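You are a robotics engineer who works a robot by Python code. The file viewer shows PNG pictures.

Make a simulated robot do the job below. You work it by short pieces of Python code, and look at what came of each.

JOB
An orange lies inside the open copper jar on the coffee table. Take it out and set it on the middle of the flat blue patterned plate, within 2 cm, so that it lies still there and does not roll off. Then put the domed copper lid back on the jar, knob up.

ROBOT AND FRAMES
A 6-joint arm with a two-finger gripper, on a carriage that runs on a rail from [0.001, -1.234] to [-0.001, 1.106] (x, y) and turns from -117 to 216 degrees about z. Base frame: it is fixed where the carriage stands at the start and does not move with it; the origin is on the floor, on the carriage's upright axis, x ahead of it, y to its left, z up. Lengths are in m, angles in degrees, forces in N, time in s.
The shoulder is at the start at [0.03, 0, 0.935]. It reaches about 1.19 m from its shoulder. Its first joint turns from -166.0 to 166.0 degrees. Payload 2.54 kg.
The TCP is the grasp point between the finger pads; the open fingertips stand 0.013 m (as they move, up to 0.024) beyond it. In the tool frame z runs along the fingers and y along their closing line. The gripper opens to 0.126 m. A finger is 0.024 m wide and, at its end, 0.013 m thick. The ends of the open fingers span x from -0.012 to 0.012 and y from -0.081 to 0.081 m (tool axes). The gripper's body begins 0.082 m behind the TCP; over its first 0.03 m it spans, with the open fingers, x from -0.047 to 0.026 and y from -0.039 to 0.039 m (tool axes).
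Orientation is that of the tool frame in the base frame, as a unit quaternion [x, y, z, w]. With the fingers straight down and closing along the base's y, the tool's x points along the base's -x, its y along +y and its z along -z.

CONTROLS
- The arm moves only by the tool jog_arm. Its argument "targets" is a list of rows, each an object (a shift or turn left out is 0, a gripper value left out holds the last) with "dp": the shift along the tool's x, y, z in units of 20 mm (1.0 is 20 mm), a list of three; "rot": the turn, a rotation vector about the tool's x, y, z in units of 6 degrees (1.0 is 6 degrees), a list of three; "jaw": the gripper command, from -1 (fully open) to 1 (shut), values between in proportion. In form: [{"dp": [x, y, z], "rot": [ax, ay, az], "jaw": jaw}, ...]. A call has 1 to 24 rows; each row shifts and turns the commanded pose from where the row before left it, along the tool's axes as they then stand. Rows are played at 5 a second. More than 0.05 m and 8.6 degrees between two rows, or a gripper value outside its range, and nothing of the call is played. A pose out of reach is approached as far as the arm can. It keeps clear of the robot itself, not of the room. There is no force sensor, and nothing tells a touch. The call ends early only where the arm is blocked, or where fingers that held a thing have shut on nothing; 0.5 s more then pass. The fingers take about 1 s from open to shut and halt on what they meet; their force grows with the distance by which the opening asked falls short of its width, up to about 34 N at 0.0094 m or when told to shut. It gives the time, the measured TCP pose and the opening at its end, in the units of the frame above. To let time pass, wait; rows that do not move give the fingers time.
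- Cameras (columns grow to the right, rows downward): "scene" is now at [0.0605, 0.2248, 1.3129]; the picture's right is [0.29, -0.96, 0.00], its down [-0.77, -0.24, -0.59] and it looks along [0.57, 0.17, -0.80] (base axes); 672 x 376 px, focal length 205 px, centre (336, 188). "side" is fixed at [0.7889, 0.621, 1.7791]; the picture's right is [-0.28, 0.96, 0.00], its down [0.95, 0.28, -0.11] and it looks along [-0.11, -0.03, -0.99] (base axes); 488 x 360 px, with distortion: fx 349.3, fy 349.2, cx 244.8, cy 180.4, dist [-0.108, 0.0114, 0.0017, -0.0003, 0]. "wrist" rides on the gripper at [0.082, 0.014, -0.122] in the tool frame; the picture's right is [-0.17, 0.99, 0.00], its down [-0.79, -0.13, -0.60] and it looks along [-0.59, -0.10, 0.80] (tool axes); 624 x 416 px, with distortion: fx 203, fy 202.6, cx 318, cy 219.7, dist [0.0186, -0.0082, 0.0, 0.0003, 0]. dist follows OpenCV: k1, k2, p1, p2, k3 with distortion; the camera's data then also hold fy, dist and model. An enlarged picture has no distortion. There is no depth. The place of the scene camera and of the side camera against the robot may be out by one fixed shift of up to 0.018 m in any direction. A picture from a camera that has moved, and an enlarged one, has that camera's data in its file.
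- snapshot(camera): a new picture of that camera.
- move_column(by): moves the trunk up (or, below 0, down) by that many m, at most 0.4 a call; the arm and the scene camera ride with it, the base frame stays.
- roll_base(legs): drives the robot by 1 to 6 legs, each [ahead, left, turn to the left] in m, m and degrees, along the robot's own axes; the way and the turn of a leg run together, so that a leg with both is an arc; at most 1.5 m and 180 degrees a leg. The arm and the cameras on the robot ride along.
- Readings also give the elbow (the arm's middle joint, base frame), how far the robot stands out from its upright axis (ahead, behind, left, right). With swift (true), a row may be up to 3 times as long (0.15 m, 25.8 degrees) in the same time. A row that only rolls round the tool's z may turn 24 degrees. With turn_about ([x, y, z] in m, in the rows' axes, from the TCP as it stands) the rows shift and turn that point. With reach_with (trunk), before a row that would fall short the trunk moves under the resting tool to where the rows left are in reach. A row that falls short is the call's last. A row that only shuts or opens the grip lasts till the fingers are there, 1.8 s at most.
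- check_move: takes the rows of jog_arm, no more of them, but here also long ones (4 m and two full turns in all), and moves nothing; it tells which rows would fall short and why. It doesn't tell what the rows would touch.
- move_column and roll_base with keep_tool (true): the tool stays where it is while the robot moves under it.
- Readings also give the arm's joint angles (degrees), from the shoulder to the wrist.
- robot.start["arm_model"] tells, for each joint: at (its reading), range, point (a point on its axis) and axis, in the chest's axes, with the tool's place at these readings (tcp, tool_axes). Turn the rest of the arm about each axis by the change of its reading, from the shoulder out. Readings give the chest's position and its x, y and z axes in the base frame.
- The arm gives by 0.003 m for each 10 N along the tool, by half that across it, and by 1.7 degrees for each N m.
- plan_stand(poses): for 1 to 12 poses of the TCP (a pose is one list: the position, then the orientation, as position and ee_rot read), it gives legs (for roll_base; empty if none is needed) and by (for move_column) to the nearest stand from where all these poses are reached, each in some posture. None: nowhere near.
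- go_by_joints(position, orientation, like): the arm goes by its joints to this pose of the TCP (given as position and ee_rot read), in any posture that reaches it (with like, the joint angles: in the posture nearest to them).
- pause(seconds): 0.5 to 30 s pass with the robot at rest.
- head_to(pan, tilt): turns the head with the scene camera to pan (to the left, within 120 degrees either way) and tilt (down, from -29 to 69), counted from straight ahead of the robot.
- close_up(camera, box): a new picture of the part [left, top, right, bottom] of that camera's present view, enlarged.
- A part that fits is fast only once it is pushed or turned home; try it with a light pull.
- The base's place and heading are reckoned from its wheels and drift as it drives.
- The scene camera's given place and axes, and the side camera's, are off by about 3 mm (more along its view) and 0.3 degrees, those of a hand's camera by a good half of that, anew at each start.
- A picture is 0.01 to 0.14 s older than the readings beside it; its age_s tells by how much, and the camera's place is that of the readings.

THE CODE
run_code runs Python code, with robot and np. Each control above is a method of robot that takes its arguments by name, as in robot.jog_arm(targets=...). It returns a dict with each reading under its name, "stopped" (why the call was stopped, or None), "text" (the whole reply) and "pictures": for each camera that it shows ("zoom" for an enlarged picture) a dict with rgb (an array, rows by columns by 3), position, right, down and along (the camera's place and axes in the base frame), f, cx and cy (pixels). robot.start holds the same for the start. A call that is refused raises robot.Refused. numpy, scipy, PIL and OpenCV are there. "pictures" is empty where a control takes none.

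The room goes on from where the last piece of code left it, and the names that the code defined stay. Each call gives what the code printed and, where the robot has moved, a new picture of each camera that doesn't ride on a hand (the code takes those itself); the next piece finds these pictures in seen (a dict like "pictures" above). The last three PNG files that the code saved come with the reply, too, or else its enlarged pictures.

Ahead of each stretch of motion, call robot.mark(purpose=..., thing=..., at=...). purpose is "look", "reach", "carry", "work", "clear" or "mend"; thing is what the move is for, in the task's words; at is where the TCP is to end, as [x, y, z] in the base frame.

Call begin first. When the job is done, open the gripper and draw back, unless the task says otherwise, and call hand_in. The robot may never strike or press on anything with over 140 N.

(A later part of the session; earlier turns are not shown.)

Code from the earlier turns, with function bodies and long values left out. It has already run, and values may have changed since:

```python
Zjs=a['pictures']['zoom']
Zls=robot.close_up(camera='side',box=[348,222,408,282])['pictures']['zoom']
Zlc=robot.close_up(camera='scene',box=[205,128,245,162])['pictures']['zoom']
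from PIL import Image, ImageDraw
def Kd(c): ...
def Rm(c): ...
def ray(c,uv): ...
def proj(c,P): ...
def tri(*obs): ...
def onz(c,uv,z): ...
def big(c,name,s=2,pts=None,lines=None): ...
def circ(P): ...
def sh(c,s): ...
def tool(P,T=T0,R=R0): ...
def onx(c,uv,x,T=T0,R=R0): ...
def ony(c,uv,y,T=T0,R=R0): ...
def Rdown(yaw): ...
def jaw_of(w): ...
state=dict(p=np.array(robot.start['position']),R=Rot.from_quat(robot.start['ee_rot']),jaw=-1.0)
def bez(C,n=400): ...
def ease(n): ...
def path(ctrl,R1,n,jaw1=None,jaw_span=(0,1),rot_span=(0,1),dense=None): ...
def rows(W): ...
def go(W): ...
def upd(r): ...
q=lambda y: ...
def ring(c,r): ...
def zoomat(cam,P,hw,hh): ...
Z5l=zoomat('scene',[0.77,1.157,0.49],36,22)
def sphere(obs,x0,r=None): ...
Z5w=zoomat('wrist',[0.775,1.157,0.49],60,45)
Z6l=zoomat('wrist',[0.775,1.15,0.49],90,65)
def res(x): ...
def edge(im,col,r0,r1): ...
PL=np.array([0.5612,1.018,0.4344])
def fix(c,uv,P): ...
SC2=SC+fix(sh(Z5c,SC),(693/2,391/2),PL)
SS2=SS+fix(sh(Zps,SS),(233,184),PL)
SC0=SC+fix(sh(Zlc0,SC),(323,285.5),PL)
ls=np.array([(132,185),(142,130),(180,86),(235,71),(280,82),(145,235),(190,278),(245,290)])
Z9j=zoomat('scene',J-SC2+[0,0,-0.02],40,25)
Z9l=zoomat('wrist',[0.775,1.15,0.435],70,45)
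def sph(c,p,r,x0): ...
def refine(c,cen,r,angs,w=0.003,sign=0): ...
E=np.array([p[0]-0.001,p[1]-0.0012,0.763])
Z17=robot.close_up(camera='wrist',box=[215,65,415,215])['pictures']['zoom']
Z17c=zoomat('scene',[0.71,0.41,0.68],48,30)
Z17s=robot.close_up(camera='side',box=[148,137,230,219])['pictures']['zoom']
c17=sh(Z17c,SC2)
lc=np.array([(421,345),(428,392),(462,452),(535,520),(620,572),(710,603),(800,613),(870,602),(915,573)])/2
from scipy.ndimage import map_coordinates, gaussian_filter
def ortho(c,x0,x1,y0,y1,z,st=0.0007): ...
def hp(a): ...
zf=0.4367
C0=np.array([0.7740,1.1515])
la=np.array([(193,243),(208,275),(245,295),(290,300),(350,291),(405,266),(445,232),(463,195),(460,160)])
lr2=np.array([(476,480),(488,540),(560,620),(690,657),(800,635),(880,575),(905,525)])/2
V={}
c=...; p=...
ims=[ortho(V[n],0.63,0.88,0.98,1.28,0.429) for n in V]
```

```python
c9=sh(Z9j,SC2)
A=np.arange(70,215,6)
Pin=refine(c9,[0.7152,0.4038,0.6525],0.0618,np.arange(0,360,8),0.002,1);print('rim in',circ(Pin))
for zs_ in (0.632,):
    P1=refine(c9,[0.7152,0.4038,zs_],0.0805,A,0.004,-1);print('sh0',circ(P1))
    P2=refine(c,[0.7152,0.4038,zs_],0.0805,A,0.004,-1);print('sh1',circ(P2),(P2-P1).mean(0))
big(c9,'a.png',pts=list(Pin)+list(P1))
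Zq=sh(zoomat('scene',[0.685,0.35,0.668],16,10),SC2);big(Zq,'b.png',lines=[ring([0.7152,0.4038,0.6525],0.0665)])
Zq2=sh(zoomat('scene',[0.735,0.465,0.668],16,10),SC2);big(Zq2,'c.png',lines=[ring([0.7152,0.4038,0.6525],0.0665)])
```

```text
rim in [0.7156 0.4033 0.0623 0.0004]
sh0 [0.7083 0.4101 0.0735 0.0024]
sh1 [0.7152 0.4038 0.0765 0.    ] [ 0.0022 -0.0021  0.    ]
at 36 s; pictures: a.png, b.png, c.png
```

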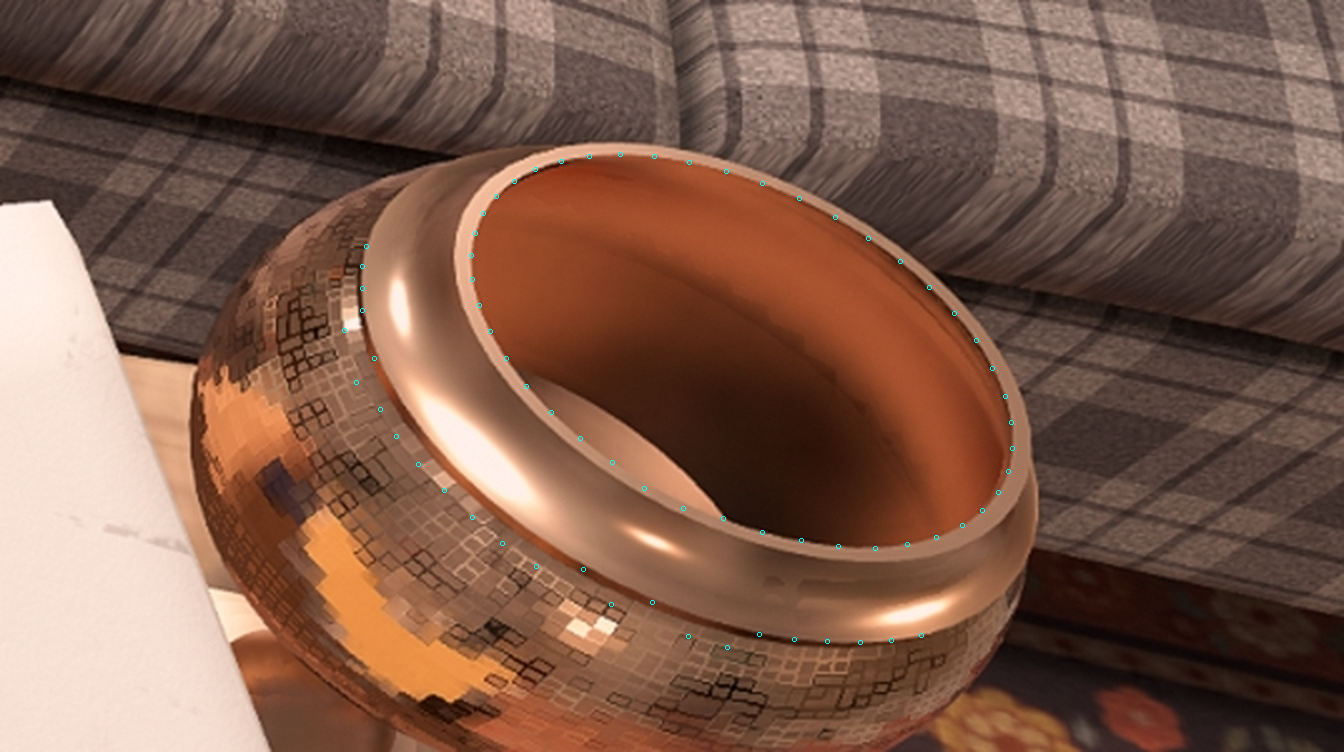

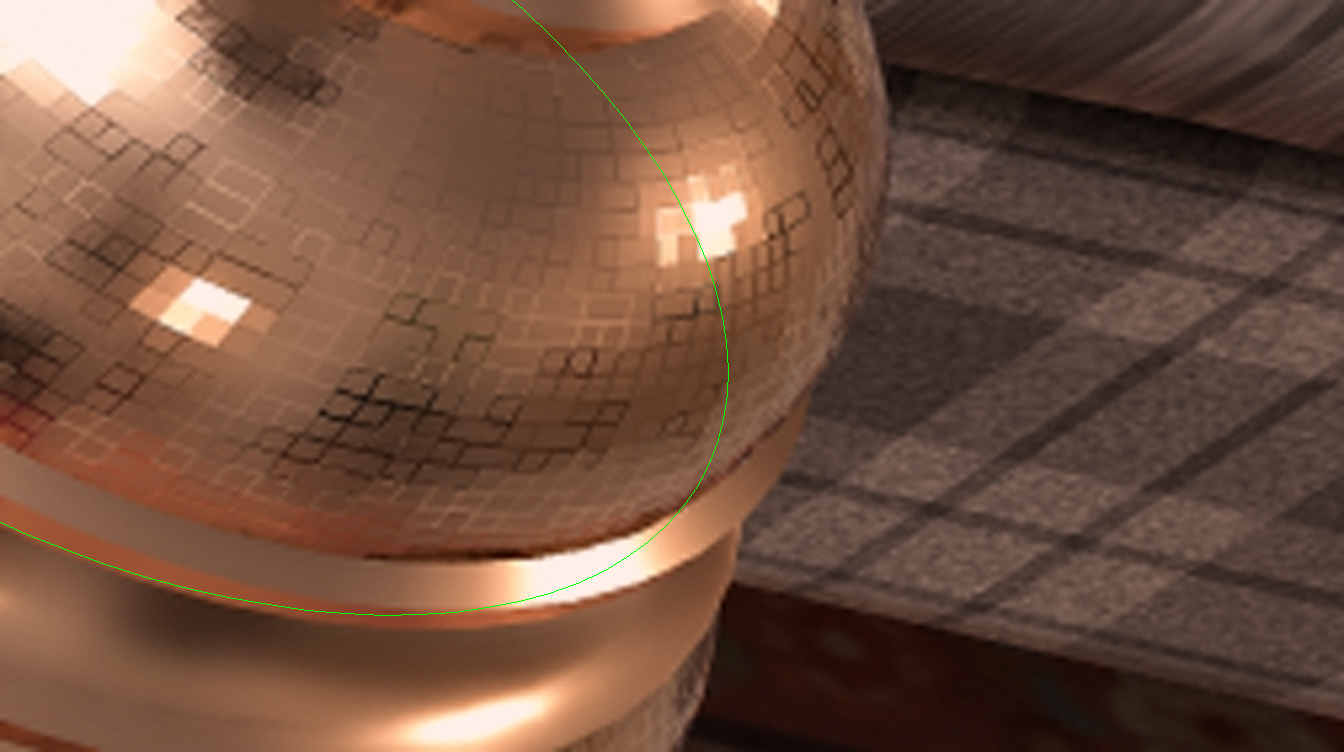

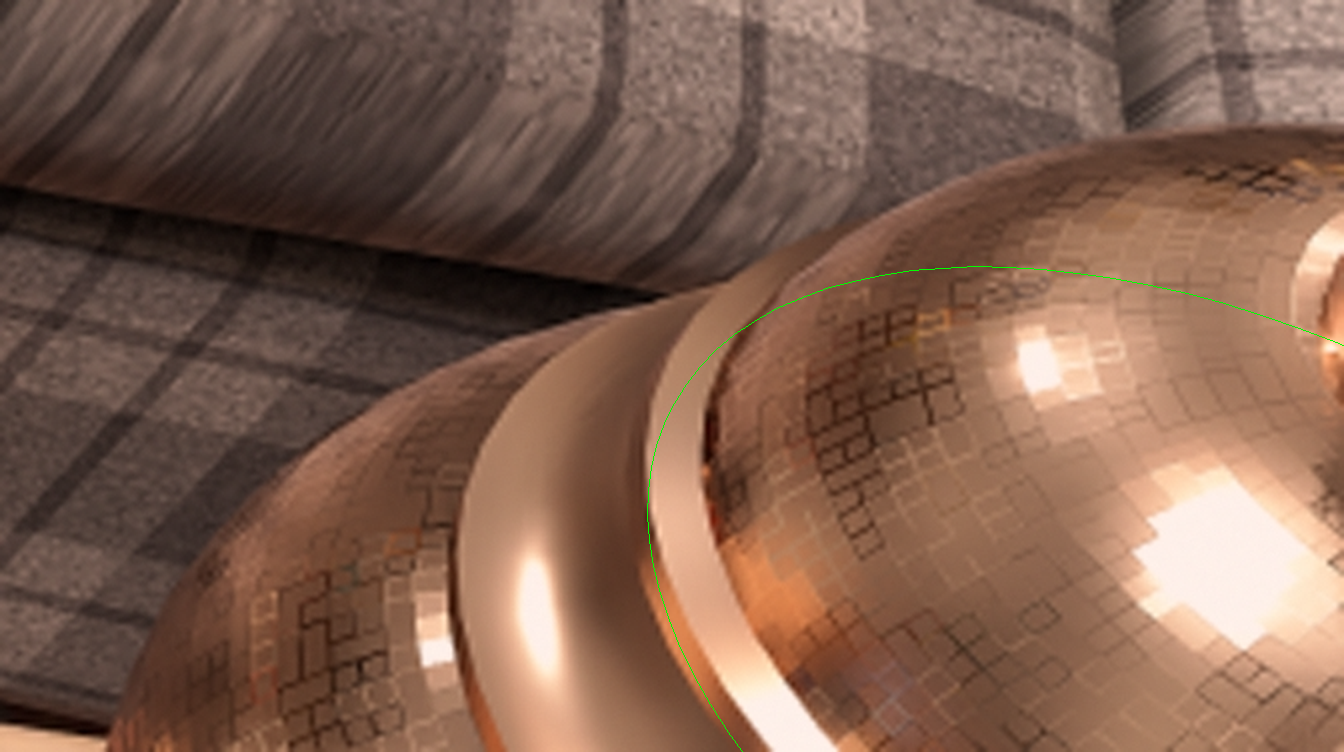

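```python
def band(cam,C,zt,r0=0.0708):
    d=cam['position'][:2]-C;a0=np.arctan2(d[1],d[0]);out=[]
    for da in np.radians([0,15,30,45,55,65,-15,-30,-45,-55,-65]):
        a=a0+da;zz=np.arange(-0.008,0.004,0.0005)
        P=np.c_[np.full(len(zz),C[0]+r0*np.cos(a)),np.full(len(zz),C[1]+r0*np.sin(a)),zt+zz];uv=proj(cam,P)-0.5
        g=cam['rgb'].astype(float);v=np.array([map_coordinates(g[...,k],[uv[:,1],uv[:,0]],order=1) for k in range(3)])
        out.append(v.T)
    e=np.degrees(np.arctan2(cam['position'][2]-zt,np.linalg.norm(d)-r0));print('elev',e)
def unwrap(cam,C,zt,r0=0.0708):
    d=cam['position'][:2]-C;a0=np.arctan2(d[1],d[0])
    Aa,Zz=np.meshgrid(a0+np.radians(np.arange(-90,90,0.2)),zt+np.arange(0.008,-0.012,-0.0001))
    uv=proj(cam,np.c_[C[0]+r0*np.cos(Aa.ravel()),C[1]+r0*np.sin(Aa.ravel()),Zz.ravel()])-0.5
    im=np.stack([map_coordinates(cam['rgb'][...,k].astype(float),[uv[:,1],uv[:,0]],order=1).reshape(Aa.shape) for k in range(3)],-1)
    im[80,::6]=(0,255,0);im[::10,448:453]=(0,0,255)
    print('elev',np.degrees(np.arctan2(cam['position'][2]-zt,np.linalg.norm(d)-r0)))
    return im
Image.fromarray(np.vstack([unwrap(c,np.array([0.7155,0.4040]),0.6572),unwrap(Z9l,C0,0.4382),unwrap(Z6l,C0,0.4382),unwrap(Z5w,C0,0.4382)]).astype('uint8')).save('a.png')
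```

```text
elev 81.60329200221585
elev 31.70425030169524
elev 35.56347845553021
elev 59.66824066359644
at 36 s; pictures: a.png
```

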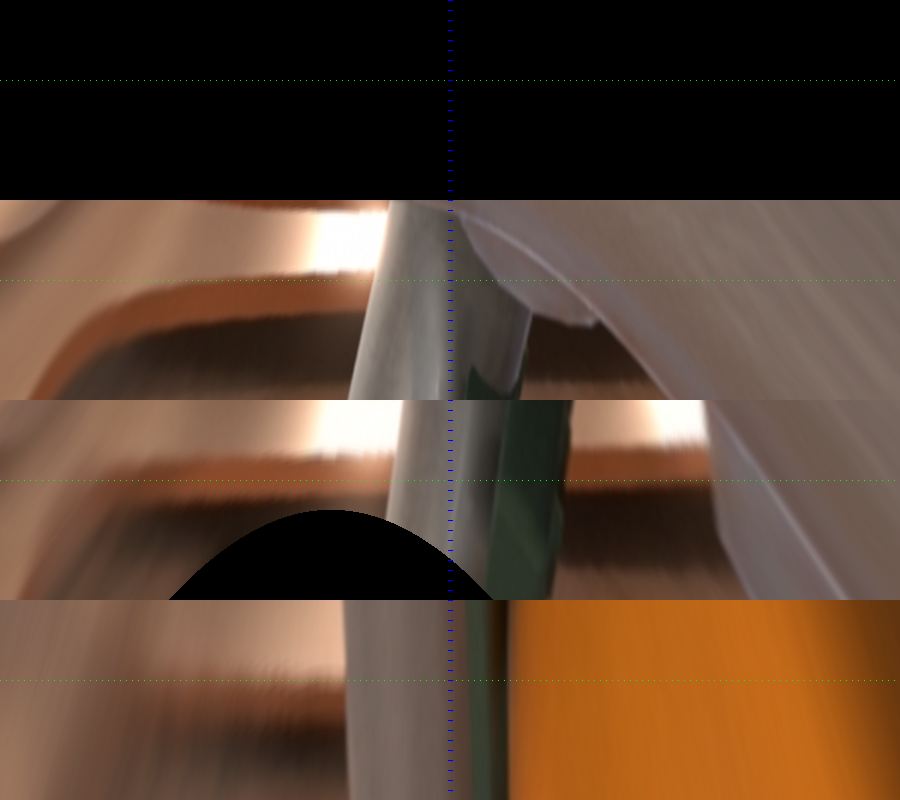

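```python
cz=sh(zoomat('scene',[0.70,0.42,0.668],36,22),SC2)
Cj=np.array([0.7154,0.4035])
def unw(cam,C,zt,r0):
    d=c9['position'][:2]-C;a0=np.arctan2(d[1],d[0])
    Aa,Zz=np.meshgrid(a0+np.radians(np.arange(-90,90,0.2)),zt+np.arange(0.012,-0.006,-0.0001))
    uv=proj(cam,np.c_[C[0]+r0*np.cos(Aa.ravel()),C[1]+r0*np.sin(Aa.ravel()),Zz.ravel()])-0.5
    im=np.stack([map_coordinates(cam['rgb'][...,k].astype(float),[uv[:,1],uv[:,0]],order=1).reshape(Aa.shape) for k in range(3)],-1)
    im[120,::6]=(0,255,0);im[::10,448:453]=(0,0,255);return im
Image.fromarray(np.vstack([unw(c9,Cj,0.6525,0.0665),unw(cz,Cj,0.6525,0.0708),unw(c9,Cj,0.632,0.0805),unw(cz,Cj,0.632,0.0805)]).astype('uint8')).save('a.png')
# top views, polar, about the jar's axis
def pol(cam,C,z):
    Aa,Rr=np.meshgrid(np.radians(np.arange(0,360,0.3)),np.arange(0.084,0.058,-0.0001))
    uv=proj(cam,np.c_[C[0]+(Rr*np.cos(Aa)).ravel(),C[1]+(Rr*np.sin(Aa)).ravel(),np.full(Aa.size,z)])-0.5
    im=np.stack([map_coordinates(cam['rgb'][...,k].astype(float),[uv[:,1],uv[:,0]],order=1).reshape(Aa.shape) for k in range(3)],-1)
    im[132,::6]=(0,255,0);im[222,::6]=(0,255,255);im[::10,::300]=(0,0,255);return im
zs2=sh(robot.close_up(camera='side',box=[158,147,218,207])['pictures']['zoom'],SS2)
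Image.fromarray(np.vstack([pol(sh(Zjs,SS2),[0.7119,0.4068],0.6525),pol(zs2,[0.7119,0.4068],0.658),pol(Z17,[0.7143,0.406],0.659)]).astype('uint8')).save('b.png')
```

```text
at 36 s; pictures: a.png, b.png
```

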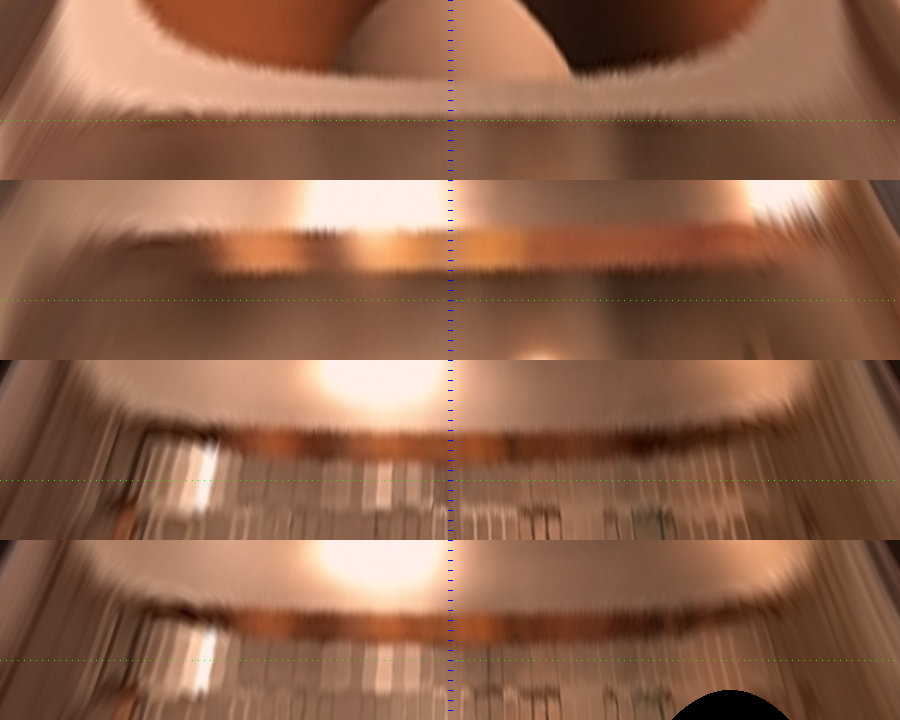

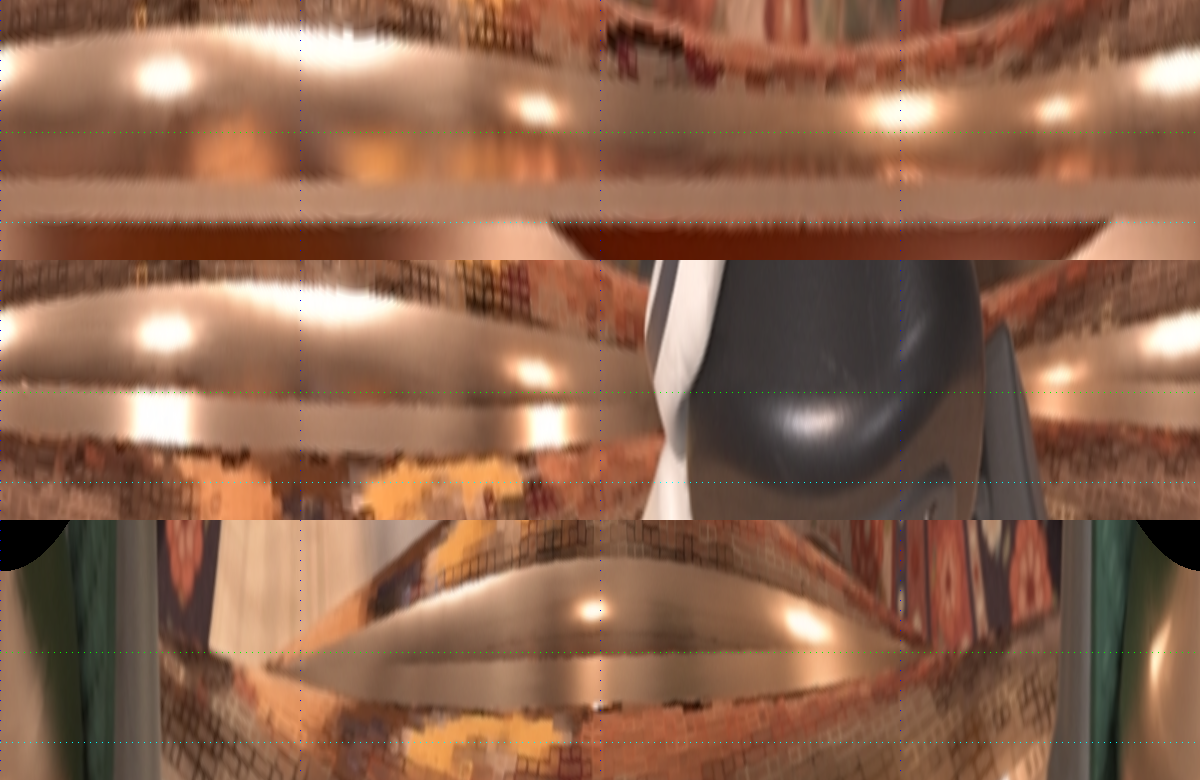

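```python
robot.mark(purpose='clear',thing='domed copper lid',at=[0.59,0.46,0.90])
r=robot.jog_arm(targets=[dict(jaw=jaw_of(0.065))]);upd(r);state['jaw']=jaw_of(0.065)
p=state['p']
if r['grip_width']>0.055:
    A=bez([p,p+[0,0,0.045]]);B=bez([A[-1],A[-1]+[0,0,0.055],[0.66,0.43,0.895],[0.59,0.46,0.90]])
    r=go(path(None,state['R'],10,-1.0,(0,0.6),dense=np.r_[A,B[1:]]))
Fj=sh(zoomat('scene',[0.70,0.42,0.65],60,40),SC2);big(Fj,'a.png')
Fs=sh(robot.close_up(camera='side',box=[148,137,230,219])['pictures']['zoom'],SS2);big(Fs,'b.png',lines=[ring([0.7119,0.4068,0.658],0.0705)],pts=[[0.7119,0.4068,0.782]])
Fp=sh(robot.close_up(camera='side',box=[330,159,390,219])['pictures']['zoom'],SS2);big(Fp,'c.png',lines=[ring(PL+[0,0,0.03],0.033)],pts=[PL+[0,0,0.03]])
```

```text
time_s: 36.7
position: [0.7139, 0.4056, 0.7628]
ee_rot: [-0.089, 0.996, -0.002, -0.002]
grip_width: 0.0636
joint angles: [23.2, 45.3, 0.0, 127.5, -0.2, 90.1, -33.4]
elbow: [0.3228, 0.5736, 1.2495]
joints allow a turn about the tool's z of: [200.0, -130.0]
trunk travel left (down, up): [-0.155, 0.335]
robot x, y, heading: [-0.001, 0.7011, 0.3]
stands out: [0.765, 0.238, 0.637, 2.163]
chest position: [-0.0012, 0.6991, 0.9355]
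chest axes: [[1.0, 0.0031, 0.0], [-0.0031, 1.0, 0.0], [0.0, 0.0, 1.0]]
head pan, tilt: [17.1, 53.6]
time_s: 39.2
position: [0.5891, 0.4597, 0.9005]
ee_rot: [-0.089, 0.996, -0.002, -0.002]
grip_width: 0.125
joint angles: [23.2, 20.8, 0.0, 121.7, -0.2, 90.1, -33.3]
elbow: [0.1749, 0.6348, 1.3557]
joints allow a turn about the tool's z of: [200.0, -130.0]
trunk travel left (down, up): [-0.155, 0.335]
robot x, y, heading: [-0.001, 0.7011, 0.3]
stands out: [0.64, 0.238, 0.637, 2.163]
chest position: [-0.0012, 0.6991, 0.9355]
chest axes: [[1.0, 0.0031, 0.0], [-0.0031, 1.0, 0.0], [0.0, 0.0, 1.0]]
head pan, tilt: [17.1, 53.6]
aim [0.59 0.46 0.9 ] err [-0.0009 -0.0003  0.0005] [ 0. -0. -0.]
at 39 s; pictures: scene, side, a.png, b.png, c.png
```

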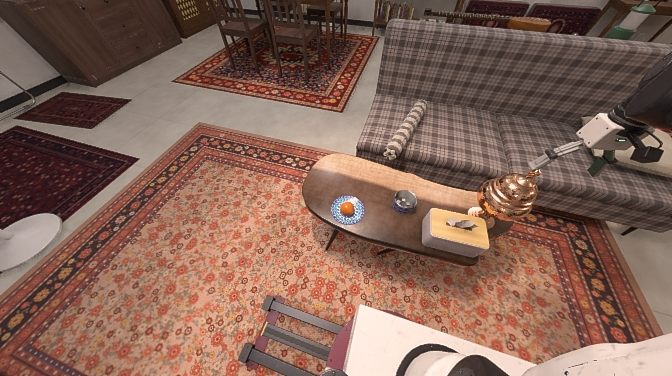

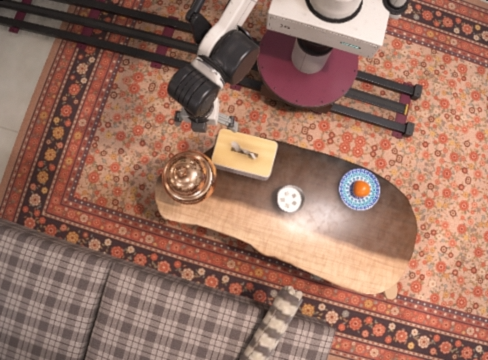

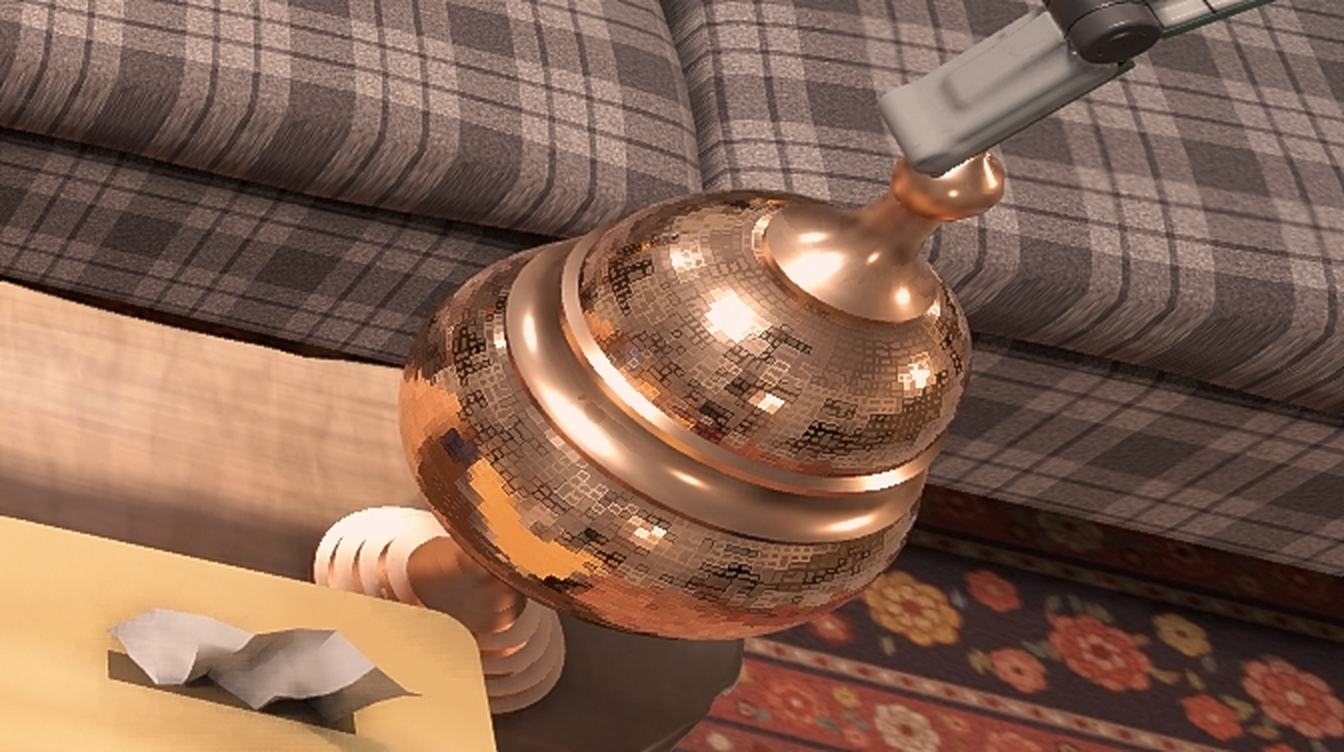

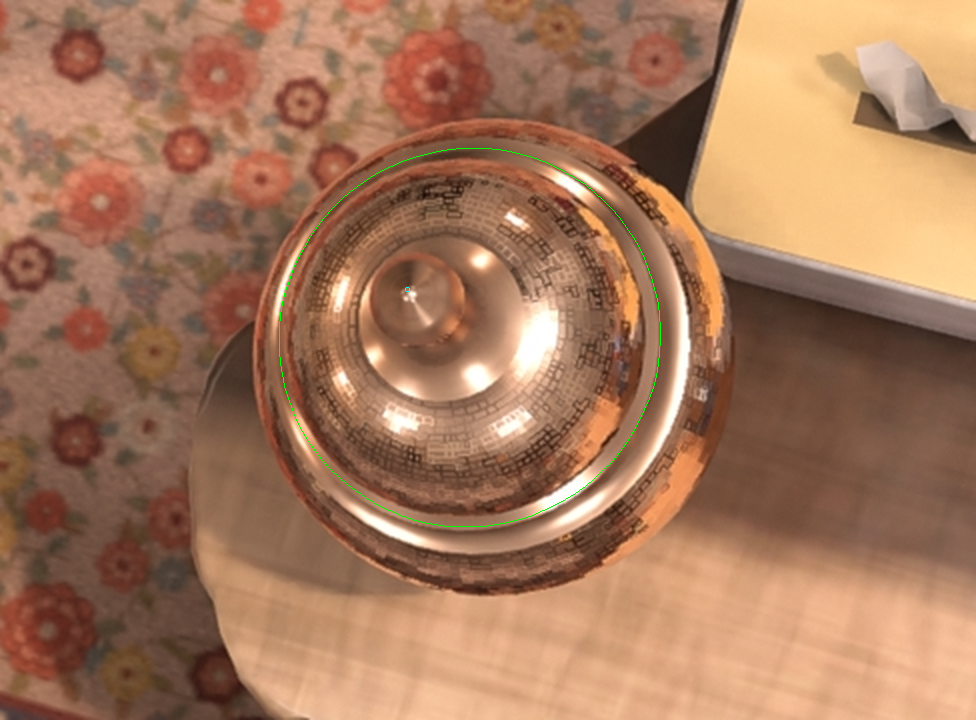

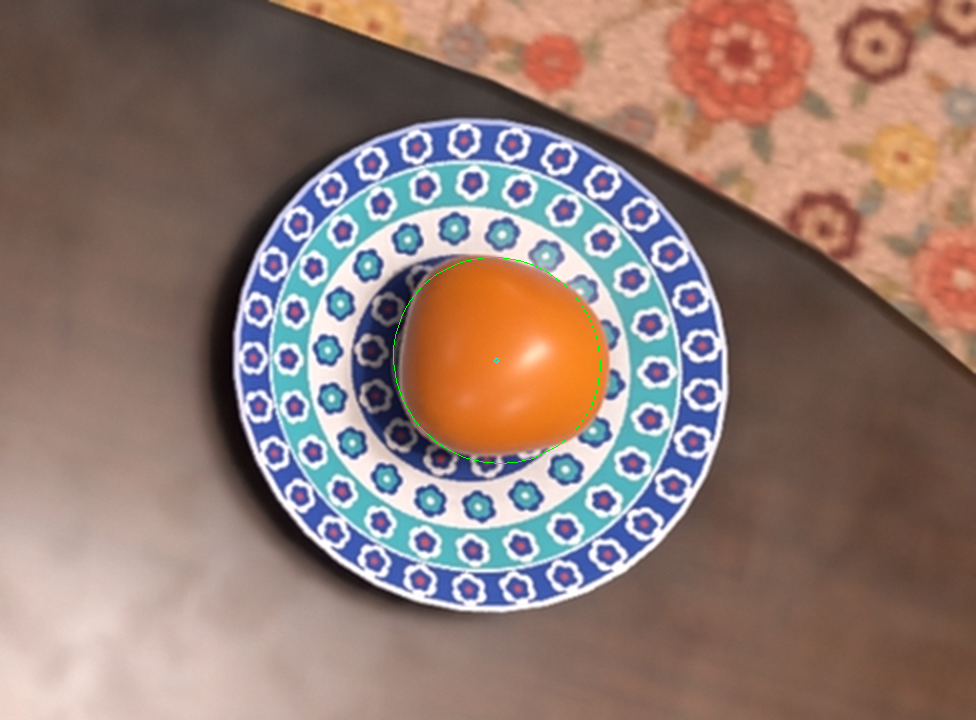

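Request:
hand_in()

```text
Handed in.
```

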